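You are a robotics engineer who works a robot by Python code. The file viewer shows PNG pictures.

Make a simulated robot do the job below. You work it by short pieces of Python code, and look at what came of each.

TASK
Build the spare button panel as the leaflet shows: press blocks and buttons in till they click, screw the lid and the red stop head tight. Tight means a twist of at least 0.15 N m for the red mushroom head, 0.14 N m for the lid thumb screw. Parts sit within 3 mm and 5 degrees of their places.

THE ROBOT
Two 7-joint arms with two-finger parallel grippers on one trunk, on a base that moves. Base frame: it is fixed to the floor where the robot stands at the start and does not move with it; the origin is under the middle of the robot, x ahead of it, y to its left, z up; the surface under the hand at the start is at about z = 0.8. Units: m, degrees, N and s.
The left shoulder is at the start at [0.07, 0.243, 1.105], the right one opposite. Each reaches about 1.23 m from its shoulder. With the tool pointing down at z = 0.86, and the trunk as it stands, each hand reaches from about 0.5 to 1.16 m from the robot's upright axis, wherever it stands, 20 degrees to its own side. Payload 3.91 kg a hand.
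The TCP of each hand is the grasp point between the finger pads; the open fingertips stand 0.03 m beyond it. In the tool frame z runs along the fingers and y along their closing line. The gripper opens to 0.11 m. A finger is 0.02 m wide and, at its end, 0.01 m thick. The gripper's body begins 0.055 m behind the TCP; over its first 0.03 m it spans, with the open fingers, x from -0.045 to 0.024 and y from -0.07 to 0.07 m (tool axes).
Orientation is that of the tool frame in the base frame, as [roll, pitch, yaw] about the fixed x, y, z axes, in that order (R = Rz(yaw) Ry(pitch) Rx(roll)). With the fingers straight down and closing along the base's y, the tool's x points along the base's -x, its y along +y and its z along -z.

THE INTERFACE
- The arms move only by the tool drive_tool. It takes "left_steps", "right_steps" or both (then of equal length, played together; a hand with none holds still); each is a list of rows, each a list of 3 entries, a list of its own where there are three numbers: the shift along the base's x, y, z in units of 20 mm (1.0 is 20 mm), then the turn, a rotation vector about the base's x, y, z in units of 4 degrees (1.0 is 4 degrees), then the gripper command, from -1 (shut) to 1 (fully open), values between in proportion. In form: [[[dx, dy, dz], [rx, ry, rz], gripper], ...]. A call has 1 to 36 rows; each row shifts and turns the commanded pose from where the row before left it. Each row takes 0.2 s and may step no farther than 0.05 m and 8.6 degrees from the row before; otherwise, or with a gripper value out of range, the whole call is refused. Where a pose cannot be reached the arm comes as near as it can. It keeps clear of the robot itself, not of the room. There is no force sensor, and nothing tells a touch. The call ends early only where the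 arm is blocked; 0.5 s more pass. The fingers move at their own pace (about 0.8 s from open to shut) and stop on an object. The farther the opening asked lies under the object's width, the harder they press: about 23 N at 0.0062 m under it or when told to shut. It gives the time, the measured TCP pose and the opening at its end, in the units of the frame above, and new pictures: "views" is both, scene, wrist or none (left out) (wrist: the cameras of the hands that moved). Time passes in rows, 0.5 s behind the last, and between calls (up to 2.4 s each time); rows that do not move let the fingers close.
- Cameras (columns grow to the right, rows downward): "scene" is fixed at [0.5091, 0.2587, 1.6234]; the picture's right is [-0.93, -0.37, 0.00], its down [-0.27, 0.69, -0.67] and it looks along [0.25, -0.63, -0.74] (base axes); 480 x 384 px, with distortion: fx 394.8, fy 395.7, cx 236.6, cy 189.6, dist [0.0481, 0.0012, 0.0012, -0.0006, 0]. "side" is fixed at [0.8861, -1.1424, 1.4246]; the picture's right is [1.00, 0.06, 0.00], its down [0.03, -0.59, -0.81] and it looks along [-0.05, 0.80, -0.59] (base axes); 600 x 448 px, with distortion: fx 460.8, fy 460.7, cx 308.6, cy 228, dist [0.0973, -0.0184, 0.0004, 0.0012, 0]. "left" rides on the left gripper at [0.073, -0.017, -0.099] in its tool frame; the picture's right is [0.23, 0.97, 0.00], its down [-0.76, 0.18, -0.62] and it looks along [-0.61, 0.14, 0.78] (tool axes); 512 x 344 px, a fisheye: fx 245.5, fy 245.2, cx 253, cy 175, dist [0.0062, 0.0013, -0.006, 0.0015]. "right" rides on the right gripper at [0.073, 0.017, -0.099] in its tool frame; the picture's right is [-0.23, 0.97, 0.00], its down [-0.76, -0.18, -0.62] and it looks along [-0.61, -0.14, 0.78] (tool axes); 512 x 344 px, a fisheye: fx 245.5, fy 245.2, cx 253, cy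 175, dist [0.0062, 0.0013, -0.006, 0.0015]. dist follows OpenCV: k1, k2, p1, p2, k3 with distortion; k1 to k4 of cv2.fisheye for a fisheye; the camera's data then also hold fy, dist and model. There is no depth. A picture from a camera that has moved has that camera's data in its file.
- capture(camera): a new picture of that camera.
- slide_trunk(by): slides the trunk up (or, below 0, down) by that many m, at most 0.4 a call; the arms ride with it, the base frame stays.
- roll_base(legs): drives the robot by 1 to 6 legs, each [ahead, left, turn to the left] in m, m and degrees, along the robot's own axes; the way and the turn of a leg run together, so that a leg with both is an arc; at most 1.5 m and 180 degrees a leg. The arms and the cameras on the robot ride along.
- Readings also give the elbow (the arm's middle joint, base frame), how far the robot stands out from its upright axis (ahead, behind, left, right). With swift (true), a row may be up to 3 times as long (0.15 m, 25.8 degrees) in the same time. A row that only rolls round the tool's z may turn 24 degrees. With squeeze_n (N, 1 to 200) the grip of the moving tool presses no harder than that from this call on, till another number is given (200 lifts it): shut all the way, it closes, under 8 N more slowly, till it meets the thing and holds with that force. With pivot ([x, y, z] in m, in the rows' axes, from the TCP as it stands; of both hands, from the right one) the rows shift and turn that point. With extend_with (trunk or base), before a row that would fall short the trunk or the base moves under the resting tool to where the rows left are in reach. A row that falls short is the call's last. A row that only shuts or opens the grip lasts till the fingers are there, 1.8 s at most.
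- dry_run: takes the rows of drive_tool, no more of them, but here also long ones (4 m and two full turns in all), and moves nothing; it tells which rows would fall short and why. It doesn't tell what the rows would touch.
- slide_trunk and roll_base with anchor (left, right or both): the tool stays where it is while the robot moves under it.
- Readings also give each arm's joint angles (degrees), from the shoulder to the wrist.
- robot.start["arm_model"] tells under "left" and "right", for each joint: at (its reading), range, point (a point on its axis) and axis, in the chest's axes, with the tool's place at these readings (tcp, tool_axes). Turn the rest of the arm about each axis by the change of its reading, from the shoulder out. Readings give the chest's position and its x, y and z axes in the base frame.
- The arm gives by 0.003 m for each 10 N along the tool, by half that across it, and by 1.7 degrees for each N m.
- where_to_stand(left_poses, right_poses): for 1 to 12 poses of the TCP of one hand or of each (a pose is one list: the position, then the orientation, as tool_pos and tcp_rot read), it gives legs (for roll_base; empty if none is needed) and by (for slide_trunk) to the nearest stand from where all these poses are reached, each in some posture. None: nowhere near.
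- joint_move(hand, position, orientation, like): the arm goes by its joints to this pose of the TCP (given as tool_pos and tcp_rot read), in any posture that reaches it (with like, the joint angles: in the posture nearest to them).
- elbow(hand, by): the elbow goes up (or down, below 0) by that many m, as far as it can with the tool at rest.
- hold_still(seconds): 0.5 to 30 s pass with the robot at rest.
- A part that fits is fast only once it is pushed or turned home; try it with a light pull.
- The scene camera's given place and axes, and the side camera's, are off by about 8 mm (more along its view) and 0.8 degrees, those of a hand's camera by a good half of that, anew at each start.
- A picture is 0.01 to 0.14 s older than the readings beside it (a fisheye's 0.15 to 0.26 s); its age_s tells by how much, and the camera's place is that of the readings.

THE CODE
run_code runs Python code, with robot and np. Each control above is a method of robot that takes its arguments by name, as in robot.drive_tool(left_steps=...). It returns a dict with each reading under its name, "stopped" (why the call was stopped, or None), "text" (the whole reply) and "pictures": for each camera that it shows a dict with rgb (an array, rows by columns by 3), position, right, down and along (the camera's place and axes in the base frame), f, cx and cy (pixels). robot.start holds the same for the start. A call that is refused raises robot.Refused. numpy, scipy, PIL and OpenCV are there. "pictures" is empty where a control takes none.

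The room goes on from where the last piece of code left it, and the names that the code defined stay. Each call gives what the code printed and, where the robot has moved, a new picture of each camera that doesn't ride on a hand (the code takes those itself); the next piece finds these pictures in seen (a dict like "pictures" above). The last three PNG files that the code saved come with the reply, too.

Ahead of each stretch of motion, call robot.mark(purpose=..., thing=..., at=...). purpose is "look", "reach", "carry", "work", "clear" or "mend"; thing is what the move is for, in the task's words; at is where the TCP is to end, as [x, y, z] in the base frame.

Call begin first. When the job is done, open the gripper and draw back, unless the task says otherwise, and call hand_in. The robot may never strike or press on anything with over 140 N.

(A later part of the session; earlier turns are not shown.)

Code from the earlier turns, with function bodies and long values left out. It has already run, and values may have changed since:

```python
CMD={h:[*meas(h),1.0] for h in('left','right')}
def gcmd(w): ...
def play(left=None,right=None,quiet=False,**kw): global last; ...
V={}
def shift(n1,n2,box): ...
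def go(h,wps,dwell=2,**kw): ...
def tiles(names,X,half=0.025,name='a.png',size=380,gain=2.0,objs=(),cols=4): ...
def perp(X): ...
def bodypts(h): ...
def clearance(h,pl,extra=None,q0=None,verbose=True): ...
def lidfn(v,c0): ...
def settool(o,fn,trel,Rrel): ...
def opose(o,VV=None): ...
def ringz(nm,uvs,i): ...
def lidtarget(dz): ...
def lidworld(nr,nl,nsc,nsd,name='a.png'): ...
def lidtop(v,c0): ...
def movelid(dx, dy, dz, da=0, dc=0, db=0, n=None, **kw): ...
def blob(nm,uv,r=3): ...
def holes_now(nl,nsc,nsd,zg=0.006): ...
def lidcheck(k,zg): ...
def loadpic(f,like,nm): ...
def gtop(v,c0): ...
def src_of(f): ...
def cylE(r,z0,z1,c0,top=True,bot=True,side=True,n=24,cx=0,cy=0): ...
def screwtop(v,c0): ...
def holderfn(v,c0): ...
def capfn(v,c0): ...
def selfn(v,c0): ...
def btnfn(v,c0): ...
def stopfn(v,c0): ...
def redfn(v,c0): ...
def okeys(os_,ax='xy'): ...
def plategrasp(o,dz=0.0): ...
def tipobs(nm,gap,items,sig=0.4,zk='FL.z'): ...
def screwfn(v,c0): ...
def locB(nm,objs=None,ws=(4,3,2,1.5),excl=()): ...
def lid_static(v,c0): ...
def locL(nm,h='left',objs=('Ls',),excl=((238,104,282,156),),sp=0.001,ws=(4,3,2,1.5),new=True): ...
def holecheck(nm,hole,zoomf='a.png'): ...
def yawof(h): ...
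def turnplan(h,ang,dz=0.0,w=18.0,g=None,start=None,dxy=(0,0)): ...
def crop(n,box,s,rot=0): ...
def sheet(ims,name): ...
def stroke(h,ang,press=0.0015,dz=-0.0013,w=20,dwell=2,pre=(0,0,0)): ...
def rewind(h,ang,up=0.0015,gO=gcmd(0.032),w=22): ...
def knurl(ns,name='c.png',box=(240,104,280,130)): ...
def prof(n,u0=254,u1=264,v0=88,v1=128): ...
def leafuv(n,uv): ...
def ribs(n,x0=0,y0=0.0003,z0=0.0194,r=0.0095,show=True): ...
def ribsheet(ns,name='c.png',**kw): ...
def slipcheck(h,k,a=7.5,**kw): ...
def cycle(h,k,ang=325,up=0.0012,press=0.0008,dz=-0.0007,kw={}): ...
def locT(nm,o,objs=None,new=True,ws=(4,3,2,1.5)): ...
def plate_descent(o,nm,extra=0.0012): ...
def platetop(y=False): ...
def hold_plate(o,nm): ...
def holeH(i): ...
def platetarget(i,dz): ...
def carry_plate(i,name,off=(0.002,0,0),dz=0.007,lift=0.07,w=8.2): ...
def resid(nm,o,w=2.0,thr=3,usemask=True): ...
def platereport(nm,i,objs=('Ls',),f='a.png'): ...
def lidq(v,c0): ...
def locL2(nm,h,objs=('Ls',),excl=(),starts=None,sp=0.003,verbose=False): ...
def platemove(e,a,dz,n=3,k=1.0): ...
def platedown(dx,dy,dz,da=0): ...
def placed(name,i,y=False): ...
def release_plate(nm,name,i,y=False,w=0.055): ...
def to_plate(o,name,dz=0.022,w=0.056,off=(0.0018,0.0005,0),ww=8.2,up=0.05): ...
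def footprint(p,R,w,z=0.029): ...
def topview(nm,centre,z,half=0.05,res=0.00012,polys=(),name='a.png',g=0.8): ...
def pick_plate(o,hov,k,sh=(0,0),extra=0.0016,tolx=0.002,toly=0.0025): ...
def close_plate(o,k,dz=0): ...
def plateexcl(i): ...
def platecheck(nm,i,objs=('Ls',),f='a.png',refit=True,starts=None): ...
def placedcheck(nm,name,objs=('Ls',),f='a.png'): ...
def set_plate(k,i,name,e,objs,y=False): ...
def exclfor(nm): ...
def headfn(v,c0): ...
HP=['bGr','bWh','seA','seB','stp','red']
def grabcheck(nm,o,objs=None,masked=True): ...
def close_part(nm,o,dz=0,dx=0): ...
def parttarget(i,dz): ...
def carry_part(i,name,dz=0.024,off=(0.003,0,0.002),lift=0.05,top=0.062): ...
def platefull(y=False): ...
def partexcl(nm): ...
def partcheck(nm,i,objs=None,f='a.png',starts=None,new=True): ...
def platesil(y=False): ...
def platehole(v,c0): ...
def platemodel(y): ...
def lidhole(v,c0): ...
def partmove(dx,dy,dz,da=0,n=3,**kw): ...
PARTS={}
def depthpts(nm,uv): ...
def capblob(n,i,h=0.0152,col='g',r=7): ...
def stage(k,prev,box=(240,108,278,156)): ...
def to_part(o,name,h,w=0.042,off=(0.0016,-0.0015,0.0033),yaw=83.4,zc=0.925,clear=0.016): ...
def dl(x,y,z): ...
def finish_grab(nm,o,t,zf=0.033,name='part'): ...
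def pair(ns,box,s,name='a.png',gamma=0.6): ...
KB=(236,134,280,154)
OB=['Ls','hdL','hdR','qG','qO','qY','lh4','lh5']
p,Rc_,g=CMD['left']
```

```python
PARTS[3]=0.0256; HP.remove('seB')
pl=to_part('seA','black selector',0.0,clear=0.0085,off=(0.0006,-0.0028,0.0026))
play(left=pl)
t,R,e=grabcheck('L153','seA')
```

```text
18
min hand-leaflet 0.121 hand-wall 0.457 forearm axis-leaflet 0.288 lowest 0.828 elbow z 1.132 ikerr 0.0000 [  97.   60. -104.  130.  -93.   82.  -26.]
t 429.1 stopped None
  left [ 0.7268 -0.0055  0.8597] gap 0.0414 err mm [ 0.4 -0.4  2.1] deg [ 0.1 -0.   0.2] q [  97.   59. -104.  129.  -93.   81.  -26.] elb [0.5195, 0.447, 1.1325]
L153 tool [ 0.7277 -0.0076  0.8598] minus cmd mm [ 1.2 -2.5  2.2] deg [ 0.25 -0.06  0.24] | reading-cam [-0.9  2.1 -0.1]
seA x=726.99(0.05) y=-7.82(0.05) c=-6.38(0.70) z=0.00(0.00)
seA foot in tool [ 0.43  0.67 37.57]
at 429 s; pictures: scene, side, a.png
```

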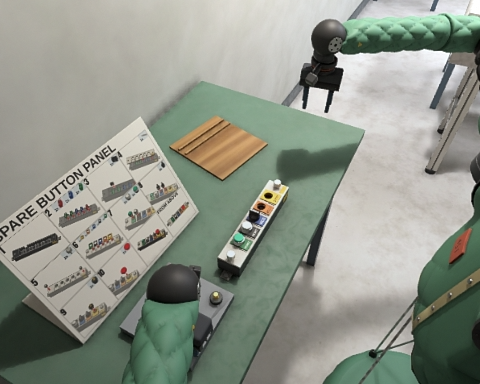

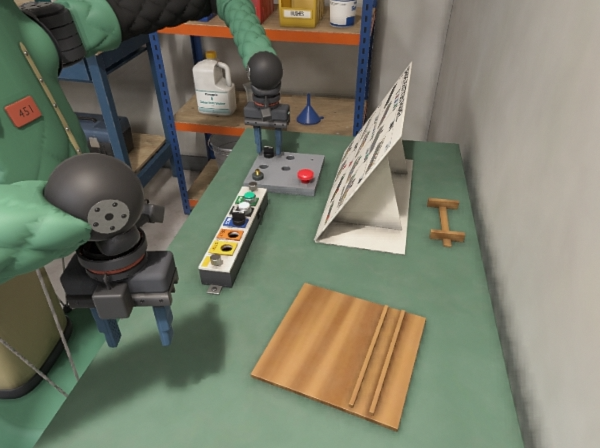

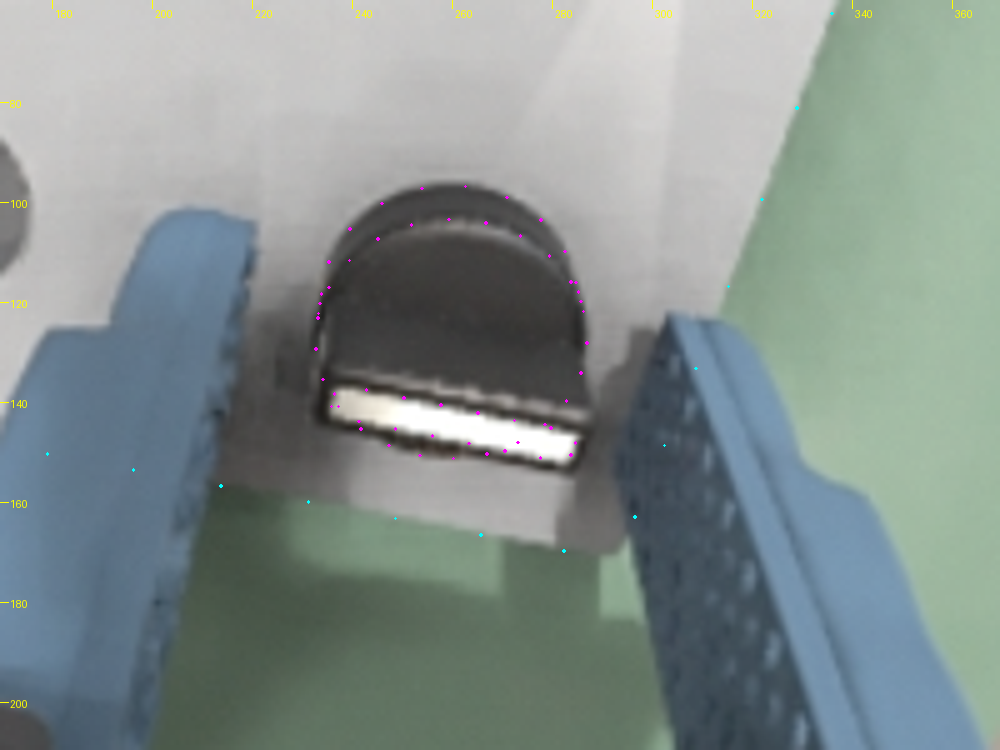

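```python
finish_grab('L154','seA',t)
```

```text
[-0.67 -0.19 -4.57]
t 430.9 stopped None
  left [ 0.7246 -0.0076  0.8562] gap 0.0276 err mm [-1.1 -2.3  3.2] deg [0.1 0.2 0.2] q [  96.   59. -104.  129.  -94.   81.  -26.] elb [0.5199, 0.4491, 1.1306]
L154 tool [ 0.7274 -0.0082  0.8556] minus cmd mm [ 1.6 -2.9  2.6] deg [0.24 0.18 0.24] | reading-cam [-2.8  0.6  0.6]
seA x=727.06(0.05) y=-7.10(0.05) c=-6.16(0.65) z=0.00(0.00)
Ah x=-0.93(0.00) y=0.32(0.00) c=0.00(0.00) z=33.41(0.00) a=0.00(0.00) b=0.00(0.00)
at 431 s; pictures: scene, side, b.png
```

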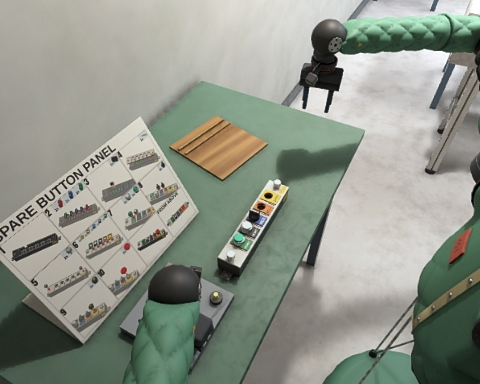

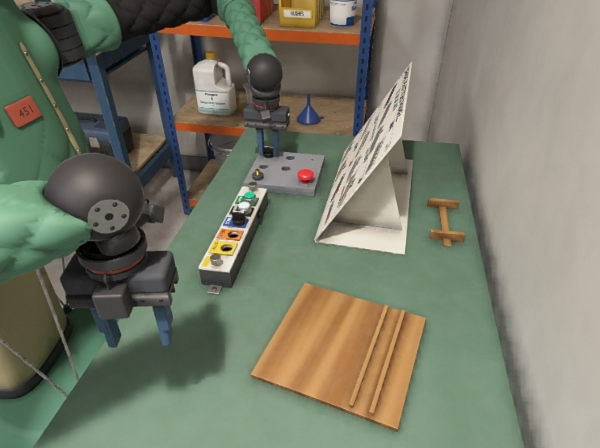

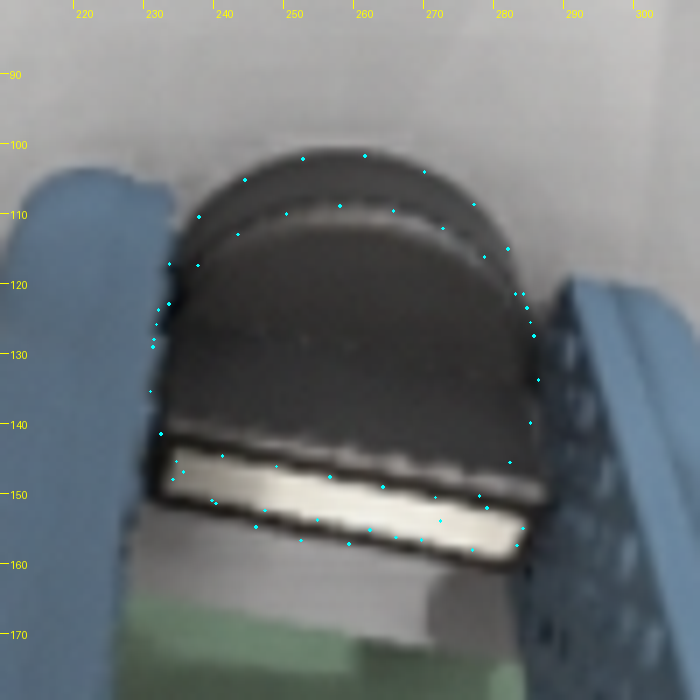

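```python
V['Ah.y']=0.0002
pl=carry_part(4,'black selector',off=(0.0003,-0.0028,0.0026),dz=0.0155,top=0.08)
c3=holeH(3)[0]
print(np.round([[np.linalg.norm((x[0]-c3)[:2])*1e3,(x[0][2]+0.0026-0.0454-0.8742)*1e3] for x in pl[-11:]],1).tolist())
```

```text
22 [[0.0, 0.0, 0.0072], [-0.0, -0.0006, 0.0191], [-0.0003, -0.0051, 0.0385], [-0.0011, -0.0179, 0.0666]]
min hand-leaflet 0.130 hand-wall 0.457 forearm axis-leaflet 0.290 lowest 0.830 elbow z 1.132 ikerr 0.0000 [ 98.  14. -99. 114. -86.  81.   3.]
[[70.8, 19.0], [36.1, 19.4], [5.4, 19.8], [15.3, 15.0], [24.9, 5.1], [29.6, -3.3], [33.7, -10.6], [37.3, -16.9], [40.2, -22.1], [40.2, -22.1], [40.2, -22.1]]
at 431 s; pictures: none, as the robot has not moved
```

```python
play(left=pl)
OB=['Ls','hdR','qO','qY','lh5']
ST=[(0,-0.0025,0.0),(0,-0.0015,-0.001),(0,-0.003,0.0005),(0,-0.001,0),(0,0,0)]
e,a=partcheck('L155',4,OB,starts=ST)
```

```text
t 435.4 stopped None
  left [ 0.7005 -0.3993  0.8971] gap 0.0274 err mm [-2.  -1.   2.2] deg [0.1 0.2 0. ] q [ 98.  14. -99. 114. -86.  81.   3.] elb [0.7415, 0.0989, 1.1734]
[(69, 132, [701.4, -400.8, 897.0]), (68, 132, [701.4, -400.8, 896.9]), (67, 132, [701.3, -400.9, 896.7])]
L155 tool [ 0.7014 -0.4008  0.897 ] minus cmd mm [-1.2 -2.5  2.1] deg [0.24 0.17 0.21] | reading-cam [-0.9  1.5  0.1]
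part foot minus place, mm [-1.61  0.28 14.96] deg [ 0.   -0.    0.21]
at 435 s; pictures: scene, side, a.png
```

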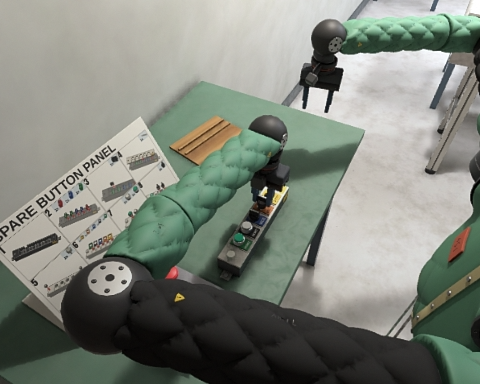

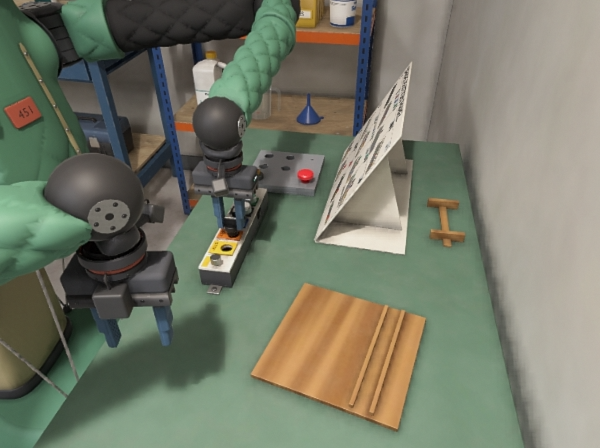

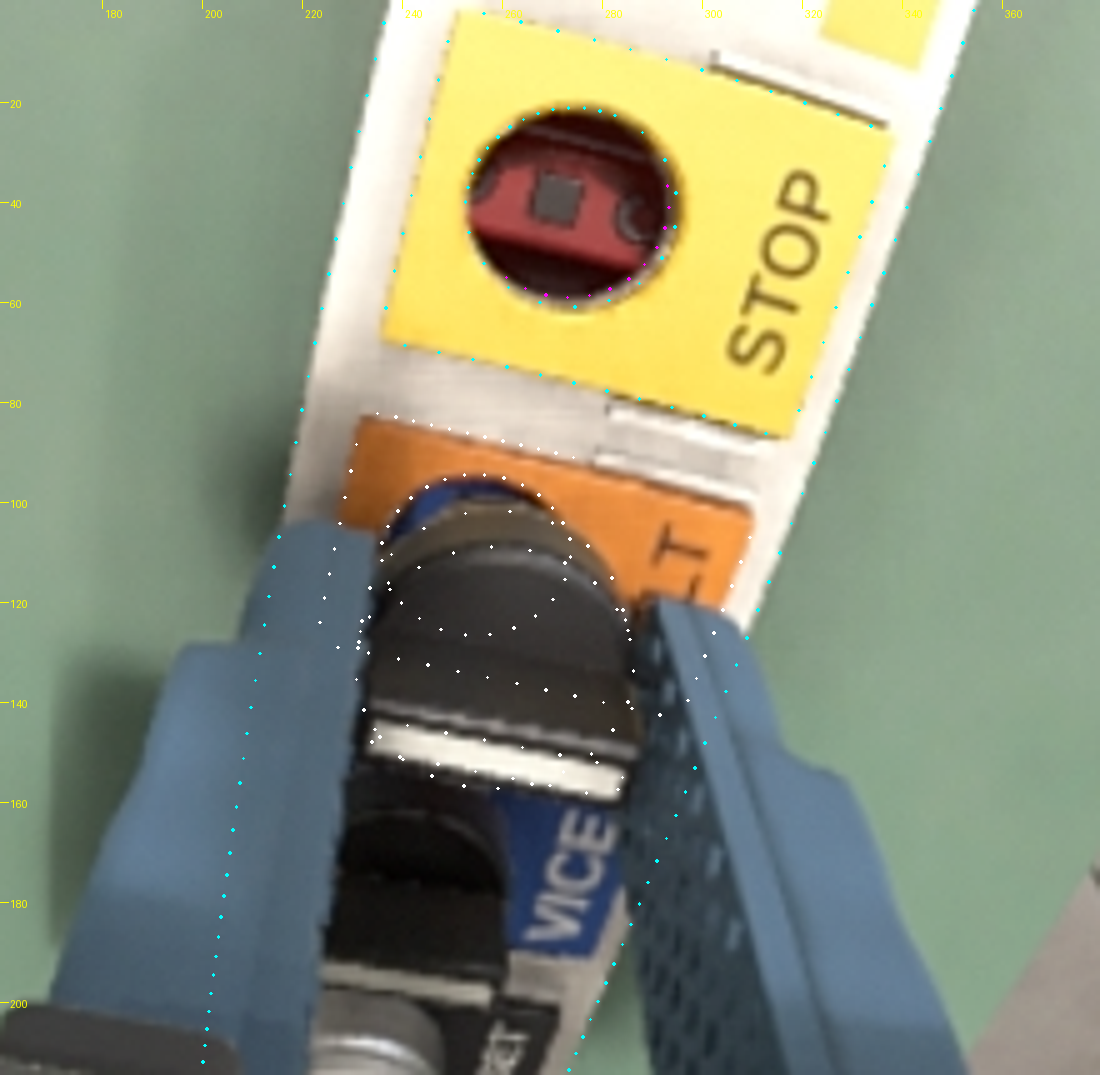

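```python
partmove(0.0014,-0.0003,-0.0016,n=2)
e,a=partcheck('L156',4,OB,starts=ST)
```

```text
t 436.3 stopped None
  left [ 0.7032 -0.3995  0.8962] gap 0.0274 err mm [-0.7 -0.7  2.9] deg [0.1 0.2 0. ] q [ 98.  14. -99. 114. -86.  81.   3.] elb [0.7395, 0.0947, 1.17]
[(71, 130, [703.1, -400.9, 895.8]), (68, 132, [703.1, -401.3, 895.6]), (68, 132, [703.1, -401.3, 895.6])]
L156 tool [ 0.7031 -0.4009  0.8958] minus cmd mm [-0.7 -2.2  2.5] deg [0.28 0.16 0.17] | reading-cam [0.1 1.4 0.4]
part foot minus place, mm [ 0.18  0.34 13.83] deg [ 0.04 -0.02  0.17]
at 436 s; pictures: scene, side, a.png
```

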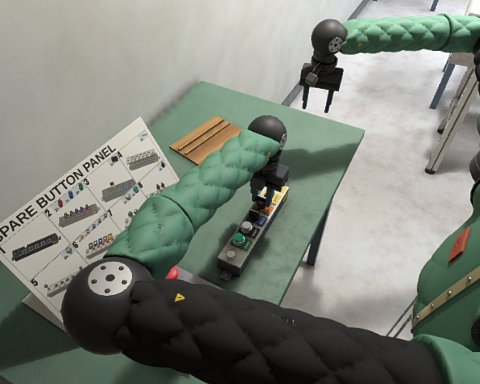

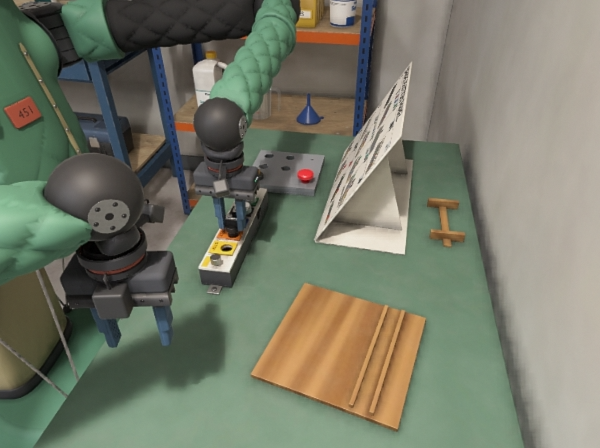

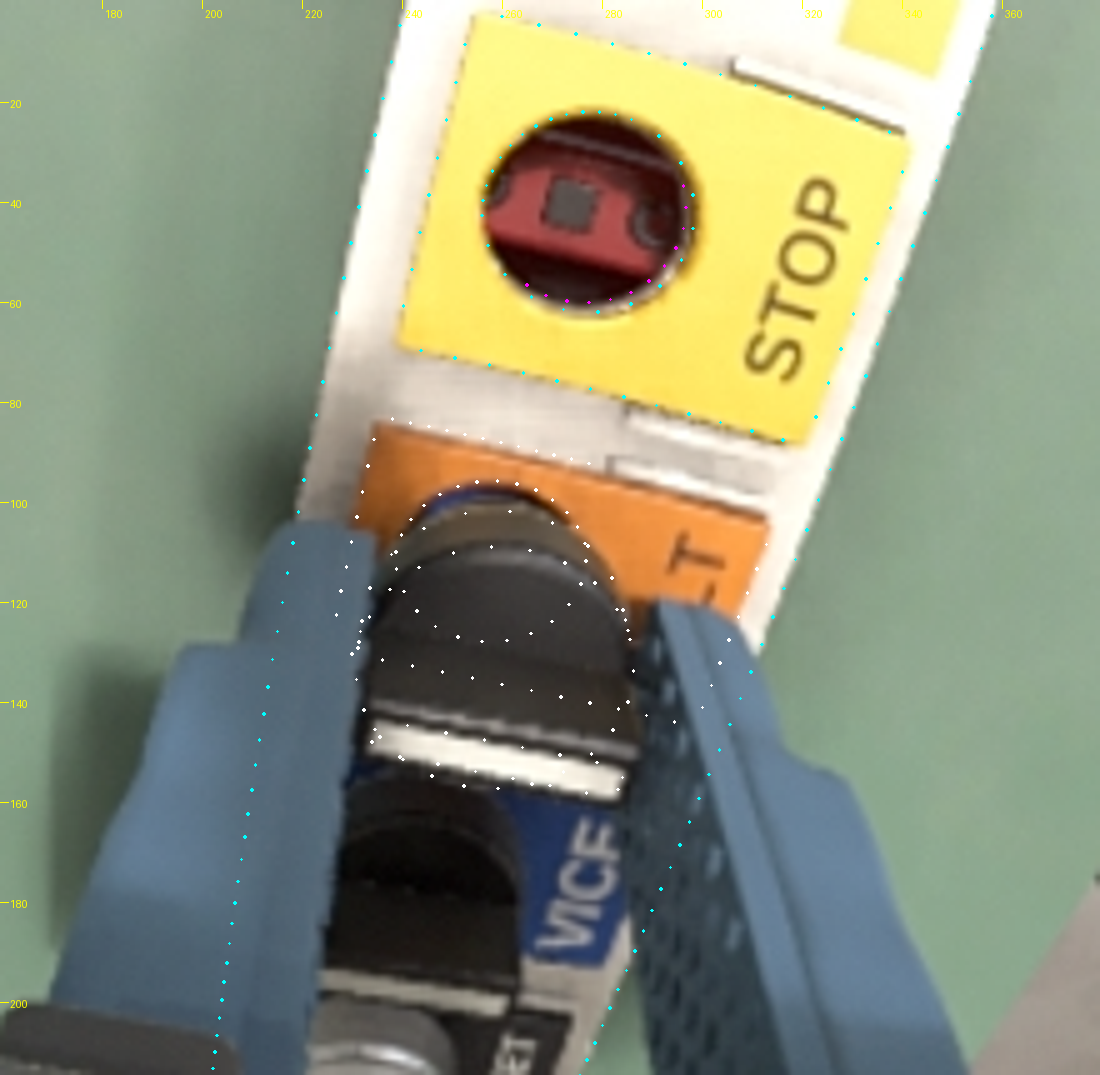

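```python
p,Rc_,g=CMD['left']
pl=[(p+dl(-0.1,-0.2,-0.8),Rc_,g),(p+dl(-0.2,-0.2,-2.5),Rc_,g),(p+dl(-0.3,-0.1,-4.4),Rc_,g),(p+dl(-0.3,0,-6.5),Rc_,g),(p+dl(-0.3,0,-8.6),Rc_,g)]
play(left=pl+[pl[-1]]*2)
KB=(236,136,280,156)
e,a=partcheck('L157',4,OB,starts=ST); print(shift('L156','L157',KB))
```

```text
t 437.8 stopped None
  left [ 0.7033 -0.3983  0.8879] gap 0.0274 err mm [-0.3  0.4  3.2] deg [0.2 0.3 0. ] q [ 97.  14. -99. 114. -87.  80.   3.] elb [0.7417, 0.0962, 1.1622]
[(69, 122, [703.5, -400.9, 887.4]), (68, 123, [703.5, -400.9, 887.3]), (59, 122, [703.5, -401.0, 887.0])]
L157 tool [ 0.7035 -0.4009  0.8874] minus cmd mm [-0.1 -2.2  2.7] deg [0.3  0.25 0.15] | reading-cam [-0.2  2.6  0.5]
part foot minus place, mm [0.49 0.44 5.37] deg [0.06 0.08 0.15]
(0.9997, array([-0.0129, -0.0084], dtype=float32))
at 438 s; pictures: scene, side, a.png
```

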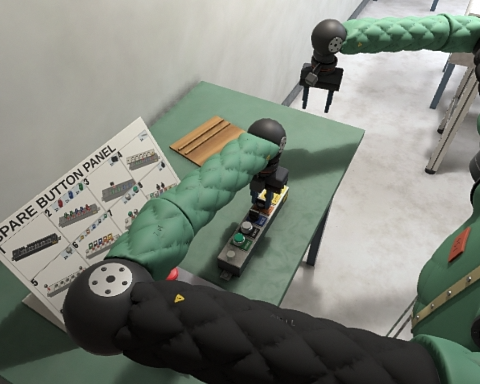

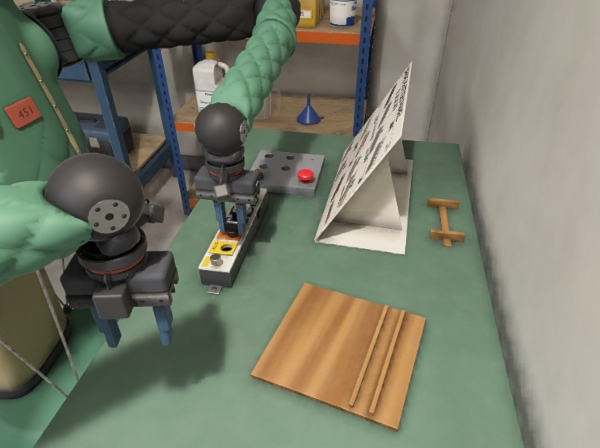

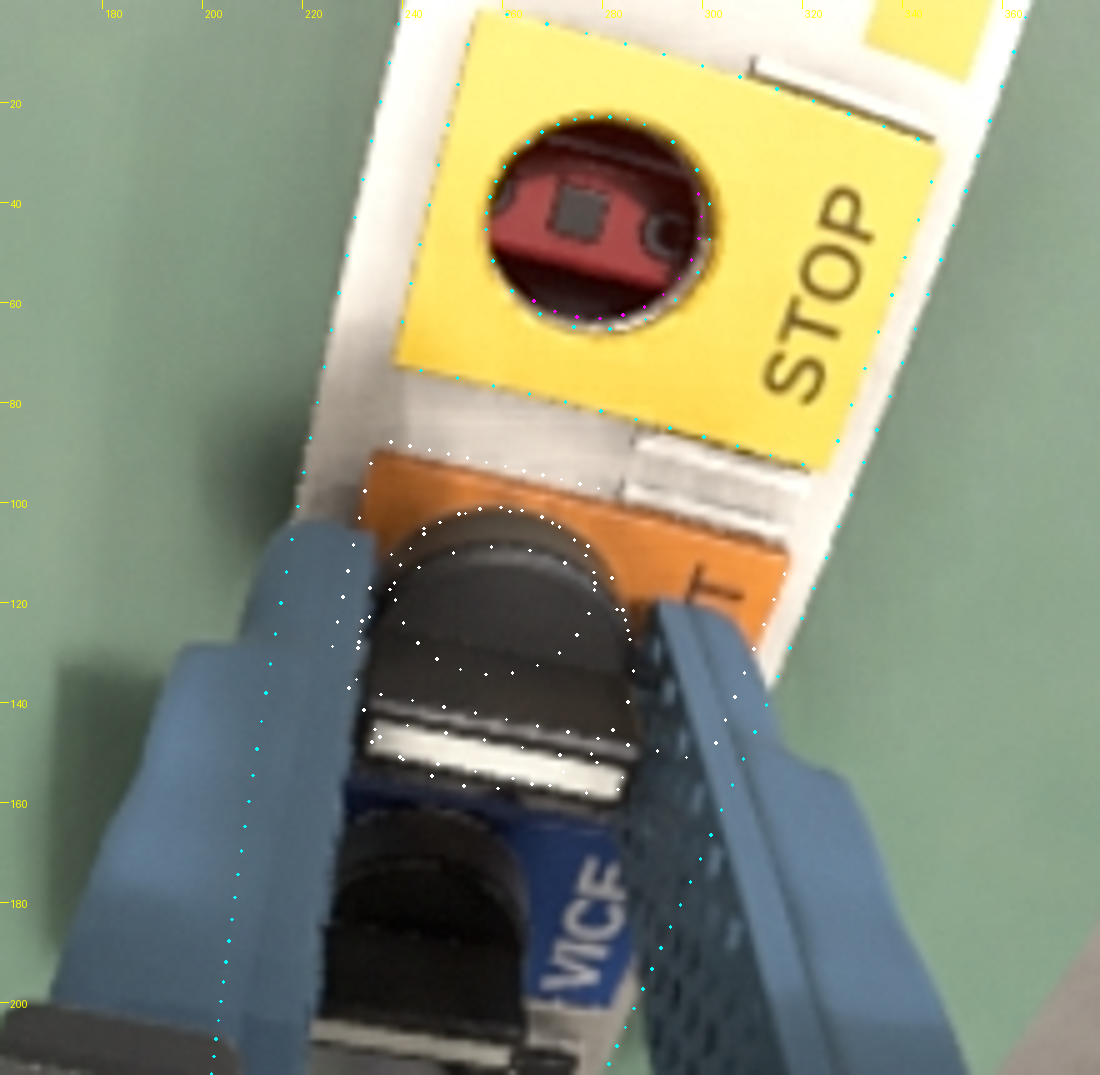

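```python
p,Rc_,g=CMD['left']
robot.mark(purpose='work',thing='black selector',at=[float(p[0]),float(p[1]),0.882])
go('left',[(np.r_[(p+dl(-0.3,-0.3,0))[:2],0.8728],None,None)],n=7)
x=stage('L158','L157',box=KB)
OB=['Ls','hdR','qY','lh5']
S0=[(0,0,0),(0,-0.001,0),(0,0,-0.001),(0,0.001,0)]
e,a=partcheck('L158',4,OB,new=False,starts=S0)
```

```text
t 439.7 stopped None
  left [ 0.702  -0.3993  0.8845] gap 0.0278 err mm [-1.3 -0.3 11.7] deg [0.2 0.2 0. ] q [ 97.  14. -99. 114. -87.  80.   3.] elb [0.7437, 0.0965, 1.1618]
rel L157 L158 mm [-0.23  0.24 -3.71] deg [ 0.36  0.27 -0.04] n 60 med 0.247
  part in hand px (0.9993, array([-0.1793,  0.004 ], dtype=float32)) cmd z 0.8728 z now 0.8837
[(71, 111, [703.1, -400.6, 883.6]), (71, 111, [703.1, -400.6, 883.6]), (71, 111, [703.1, -400.6, 883.6])]
L158 tool [ 0.7031 -0.4006  0.8836] minus cmd mm [-0.2 -1.6 10.8] deg [0.31 0.1  0.15] | reading-cam [-1.1  1.3  0.9]
part foot minus place, mm [0.13 0.67 1.6 ] deg [ 0.08 -0.06  0.15]
at 440 s; pictures: scene, side, a.png
```

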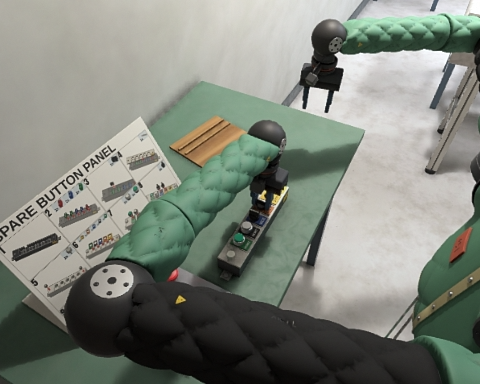

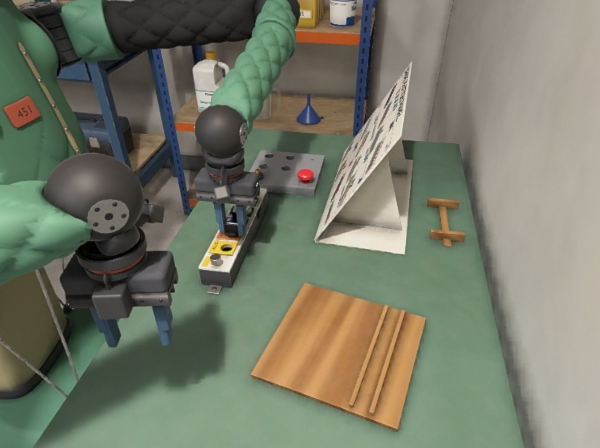

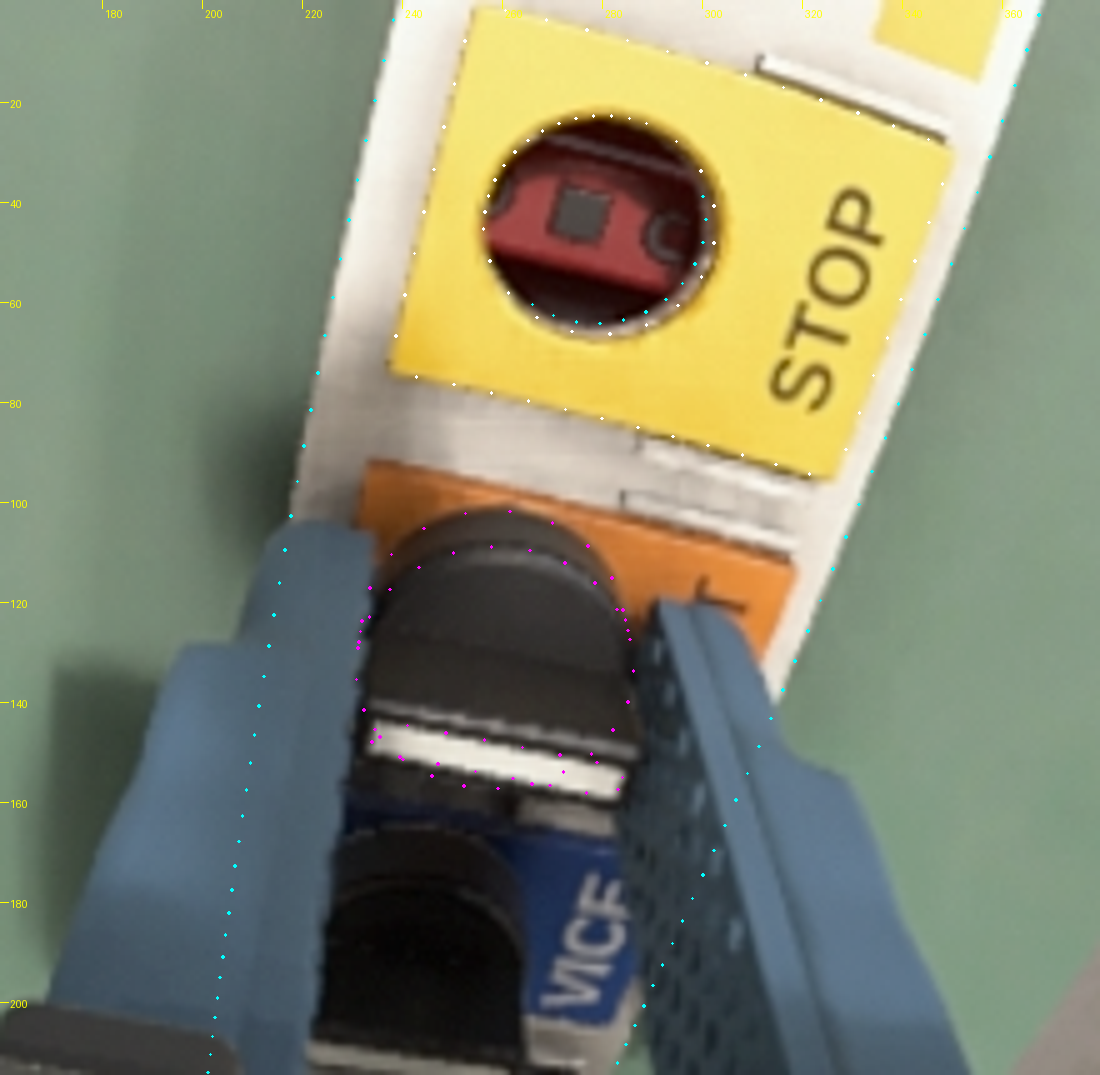

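```python
p,Rc_,g=CMD['left']
go('left',[(np.r_[p[:2],0.8830],None,None)],n=6)
x=stage('L159','L158',box=KB)
e,a=partcheck('L159',4,OB,new=False,starts=S0)
print(' wrist',shift('sd158','sd159',(200,120,240,190)))
```

```text
t 441.4 stopped None
  left [ 0.702  -0.3994  0.8846] gap 0.0278 err mm [-1.3 -0.4  1.6] deg [0.2 0.2 0. ] q [ 97.  14. -99. 114. -87.  80.   3.] elb [0.7427, 0.0963, 1.1614]
rel L158 L159 mm [-0.05 -0.02  0.05] deg [0.12 0.   0.01] n 133 med 0.078
  part in hand px (0.9991, array([-0.019 ,  0.0303], dtype=float32)) cmd z 0.8830 z now 0.8837
[(69, 110, [703.0, -400.6, 883.7]), (69, 110, [703.0, -400.6, 883.6]), (69, 110, [703.0, -400.6, 883.6])]
L159 tool [ 0.703  -0.4006  0.8837] minus cmd mm [-0.2 -1.7  0.7] deg [0.34 0.08 0.19] | reading-cam [-1.   1.2  0.9]
part foot minus place, mm [0.09 0.67 1.67] deg [ 0.12 -0.09  0.19]
 wrist (0.9968, array([-0.1009,  0.0151], dtype=float32))
at 441 s; pictures: scene, side, a.png
```

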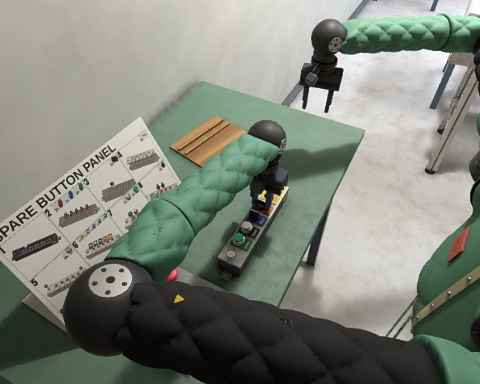

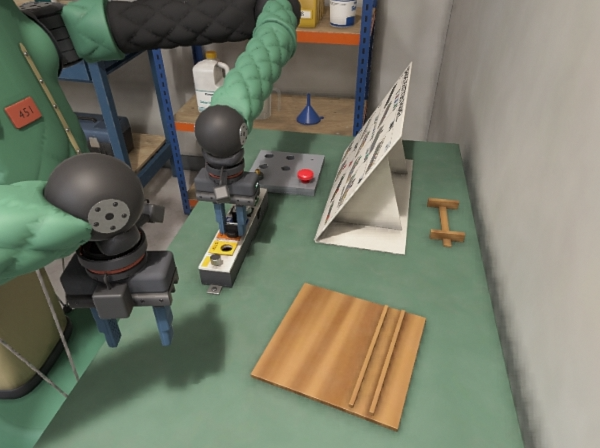

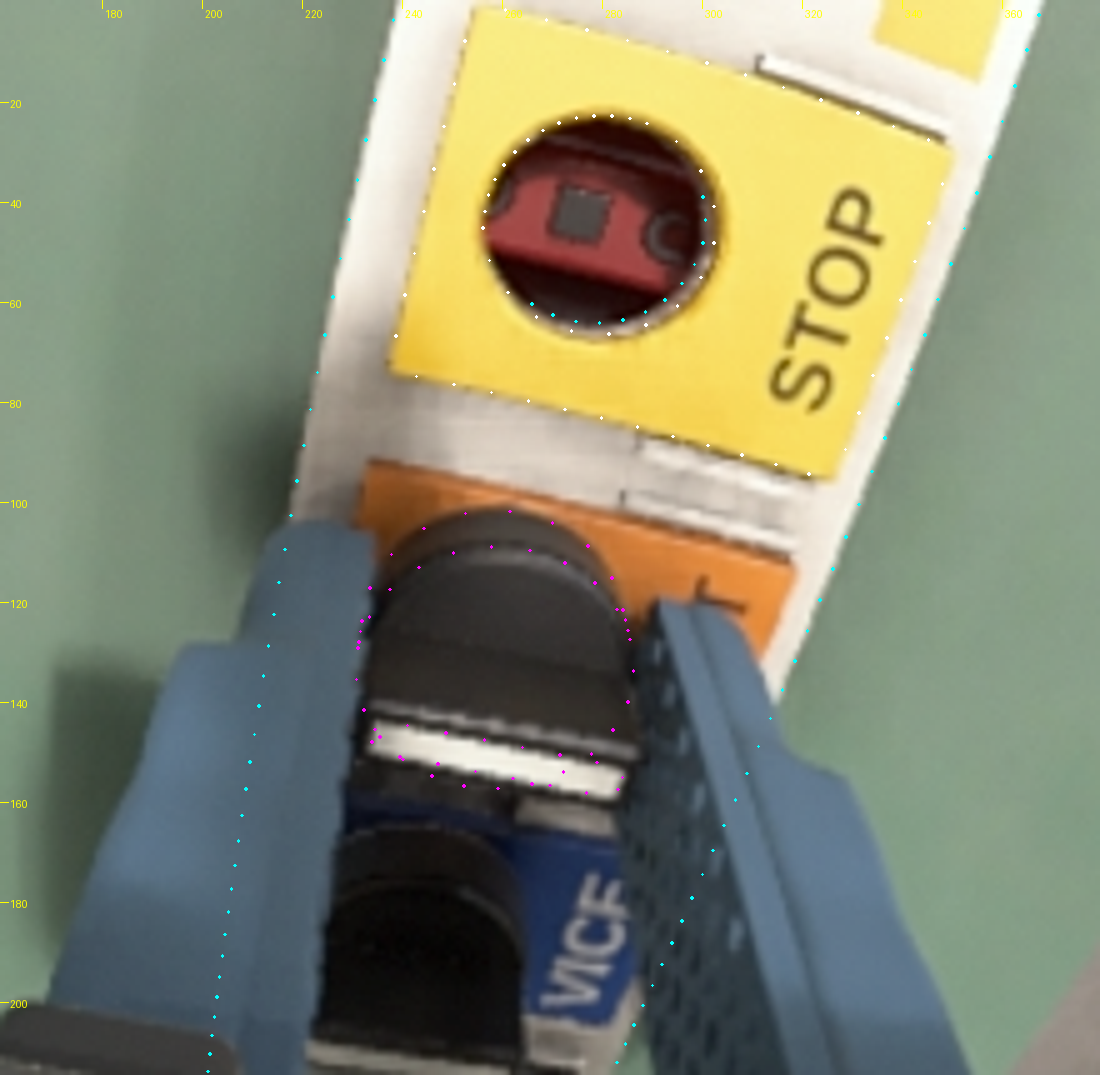

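```python
p,Rc_,g=CMD['left']
robot.mark(purpose='clear',thing='black selector',at=[float(x) for x in p])
play(left=[(p,Rc_,gcmd(0.042))])
x=stage('L160','L159',box=KB)
e,a=partcheck('L160',4,OB,new=False,starts=[(0,0,0),(0,-0.001,0),(0,0,0.001),(0,0.001,0)])
print('side knob',shift('sd159','sd160',(227,219,237,232)),' wrist',shift('sd159','sd160',(200,120,240,190)))
tiles(['L153','L144','L134','L135','L3'],opose('stp')[0]+[0,0,0.012],half=0.028,name='b.png',size=300,gain=1.3)
```

```text
t 442.3 stopped None
  left [ 0.7034 -0.3994  0.8859] gap 0.0428 err mm [ 0.1 -0.4  2.9] deg [-0.2 -0.1 -0.1] q [ 97.  14. -99. 114. -88.  80.   3.] elb [0.7395, 0.0947, 1.1627]
rel L159 L160 mm [-1.06 -0.96  2.24] deg [-0.56 -0.55 -0.11] n 77 med 0.258
  part in hand px (0.9934, array([-0.6608, -1.5101], dtype=float32)) cmd z 0.8830 z now 0.8859
[(72, 117, [702.0, -401.4, 886.3]), (55, 117, [702.0, -401.1, 886.0]), (53, 110, [702.2, -399.2, 886.1])]
L160 tool [ 0.702  -0.4014  0.8863] minus cmd mm [-1.2 -2.4  3.3] deg [-0.09 -0.06  0.2 ] | reading-cam [ 1.4  2.  -0.4]
part foot minus place, mm [-0.72 -0.44  4.27] deg [-0.3  -0.27  0.2 ]
side knob (0.9979, array([-0.0162,  0.0181], dtype=float32))  wrist (0.9775, array([-0.7137, -1.3522], dtype=float32))
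at 442 s; pictures: scene, side, a.png, b.png
```

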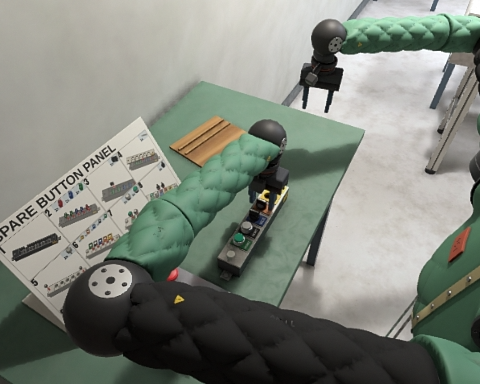

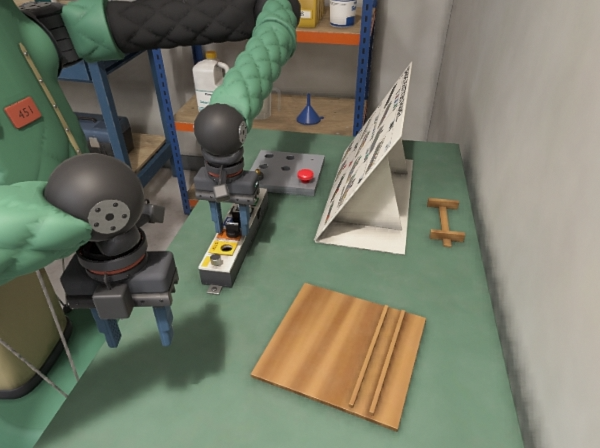

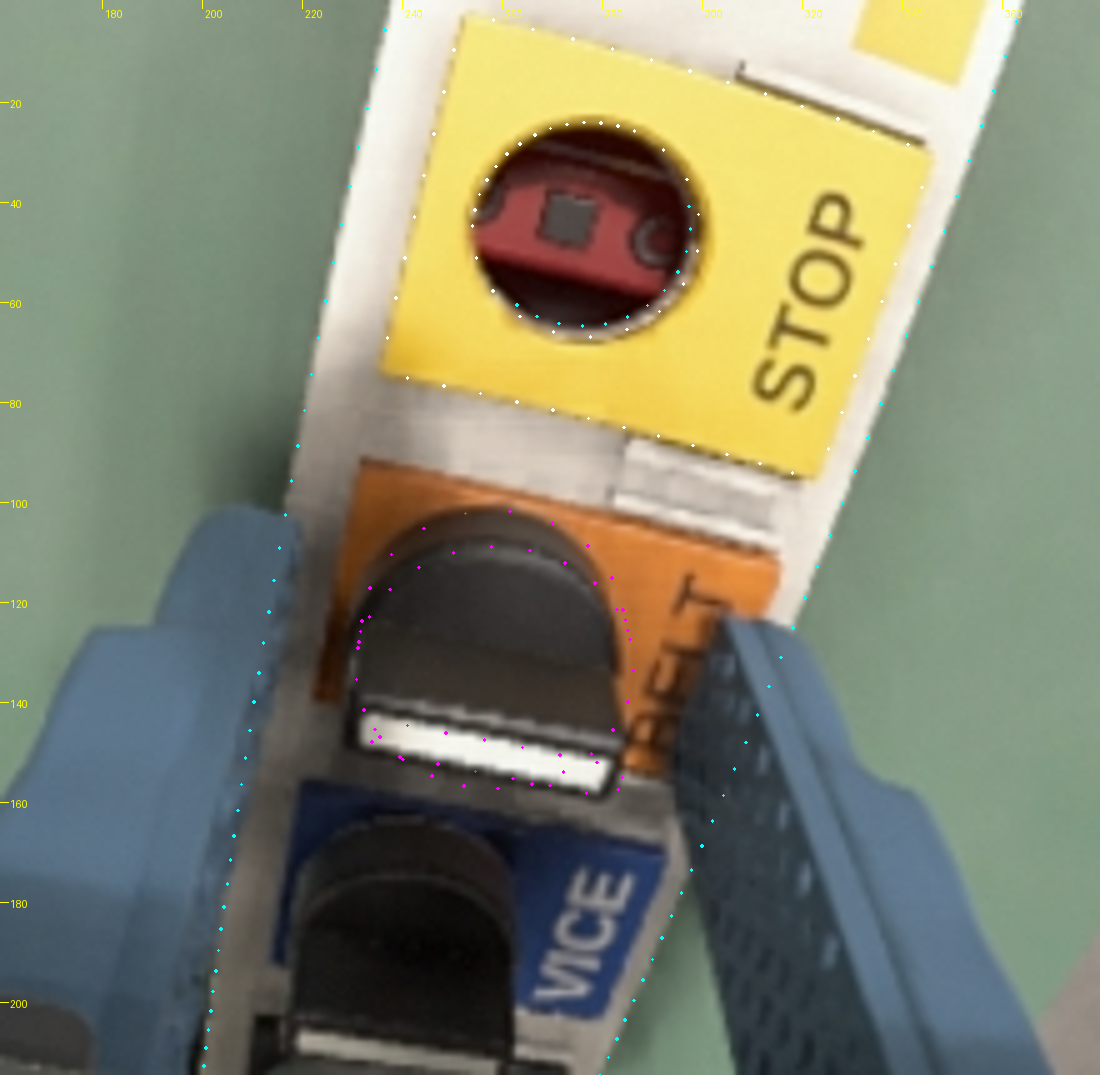

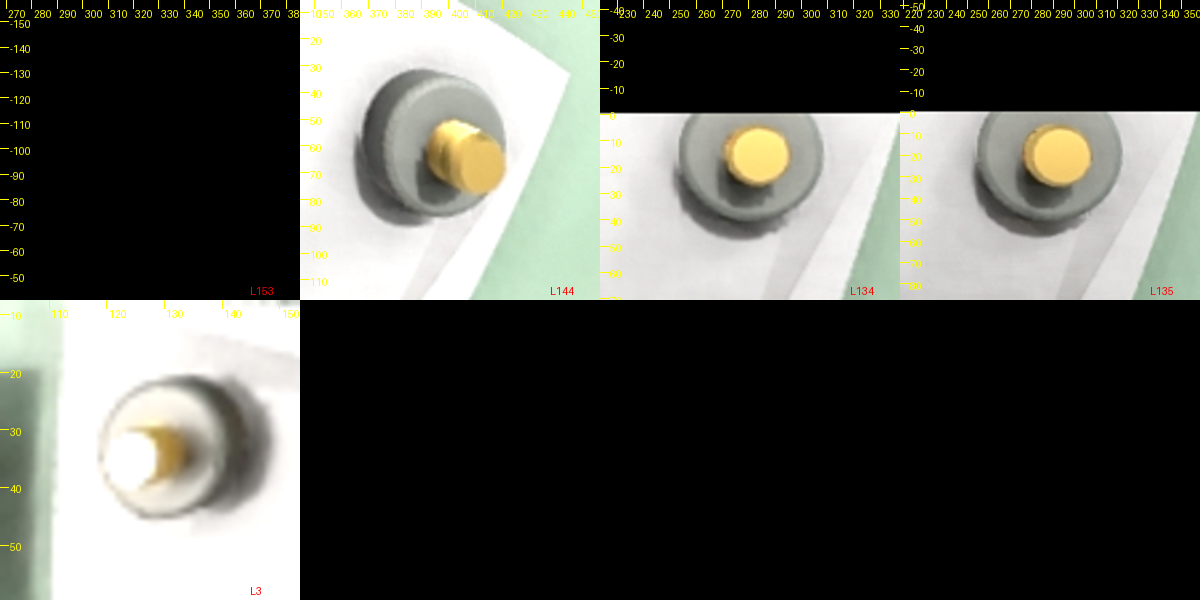

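```python
PARTS[4]=0.0256; HP.remove('seA')
pl=to_part('stp','stop base',0.0,clear=0.0085,off=(0.0010,-0.0026,0.0024))
play(left=pl)
t,R,e=grabcheck('L161','stp')
```

```text
16
min hand-leaflet 0.129 hand-wall 0.456 forearm axis-leaflet 0.289 lowest 0.828 elbow z 1.141 ikerr 0.0000 [  96.   46. -103.  129.  -92.   80.  -13.]
t 445.6 stopped None
  left [ 0.7145 -0.1239  0.8607] gap 0.0428 err mm [1.8 0.5 2.9] deg [0.2 0.2 0.1] q [  96.   46. -104.  129.  -93.   80.  -13.] elb [0.617, 0.3607, 1.1426]
L161 tool [ 0.7149 -0.127   0.8609] minus cmd mm [ 2.2 -2.6  3.1] deg [0.26 0.12 0.21] | reading-cam [-0.4  3.1 -0.2]
stp x=713.68(0.05) y=-126.95(0.06) c=-6.50(0.00) z=0.00(0.00)
stp foot in tool [ 0.26  1.14 38.7 ]
at 446 s; pictures: scene, side, a.png
```

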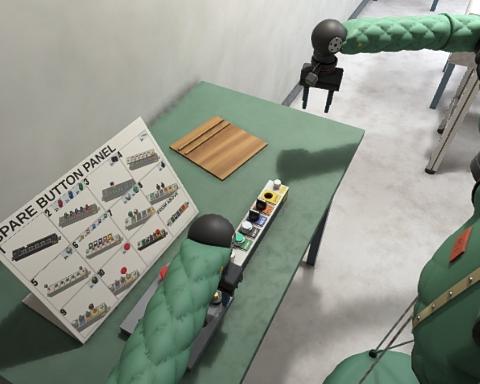

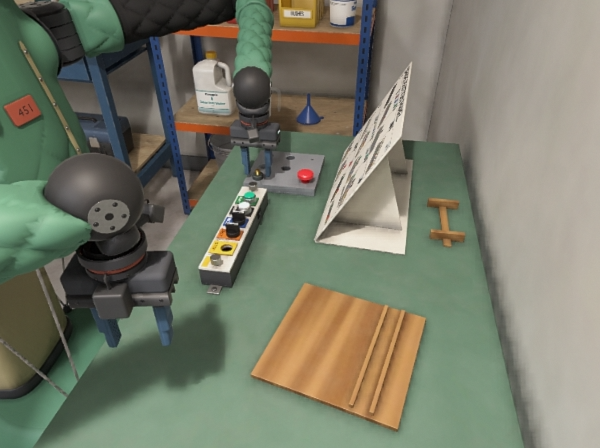

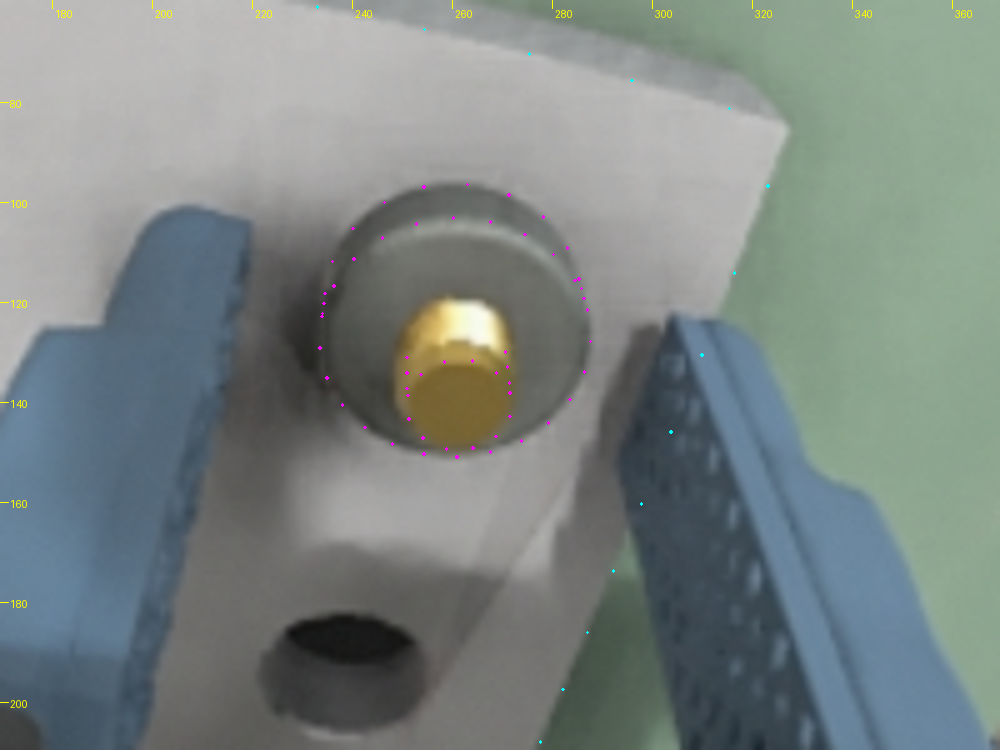

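```python
finish_grab('L162','stp',t+np.array([-0.0005,0,-0.0003]))
```

```text
[-0.74  0.05 -5.4 ]
t 447.3 stopped None
  left [ 0.7121 -0.1258  0.8558] gap 0.028 err mm [ 0.1 -1.4  3.4] deg [0.3 0.2 0.1] q [  96.   45. -104.  129.  -93.   80.  -12.] elb [0.6201, 0.3601, 1.1393]
L162 tool [ 0.7131 -0.1266  0.8555] minus cmd mm [ 1.1 -2.2  3.1] deg [0.36 0.12 0.19] | reading-cam [-1.   0.8  0.3]
stp x=712.95(0.05) y=-126.99(0.05) c=-6.50(0.00) z=0.00(0.00)
Ah x=0.64(0.00) y=0.01(0.00) c=0.00(0.00) z=33.34(0.00) a=0.00(0.00) b=0.00(0.00)
at 447 s; pictures: scene, side, b.png
```

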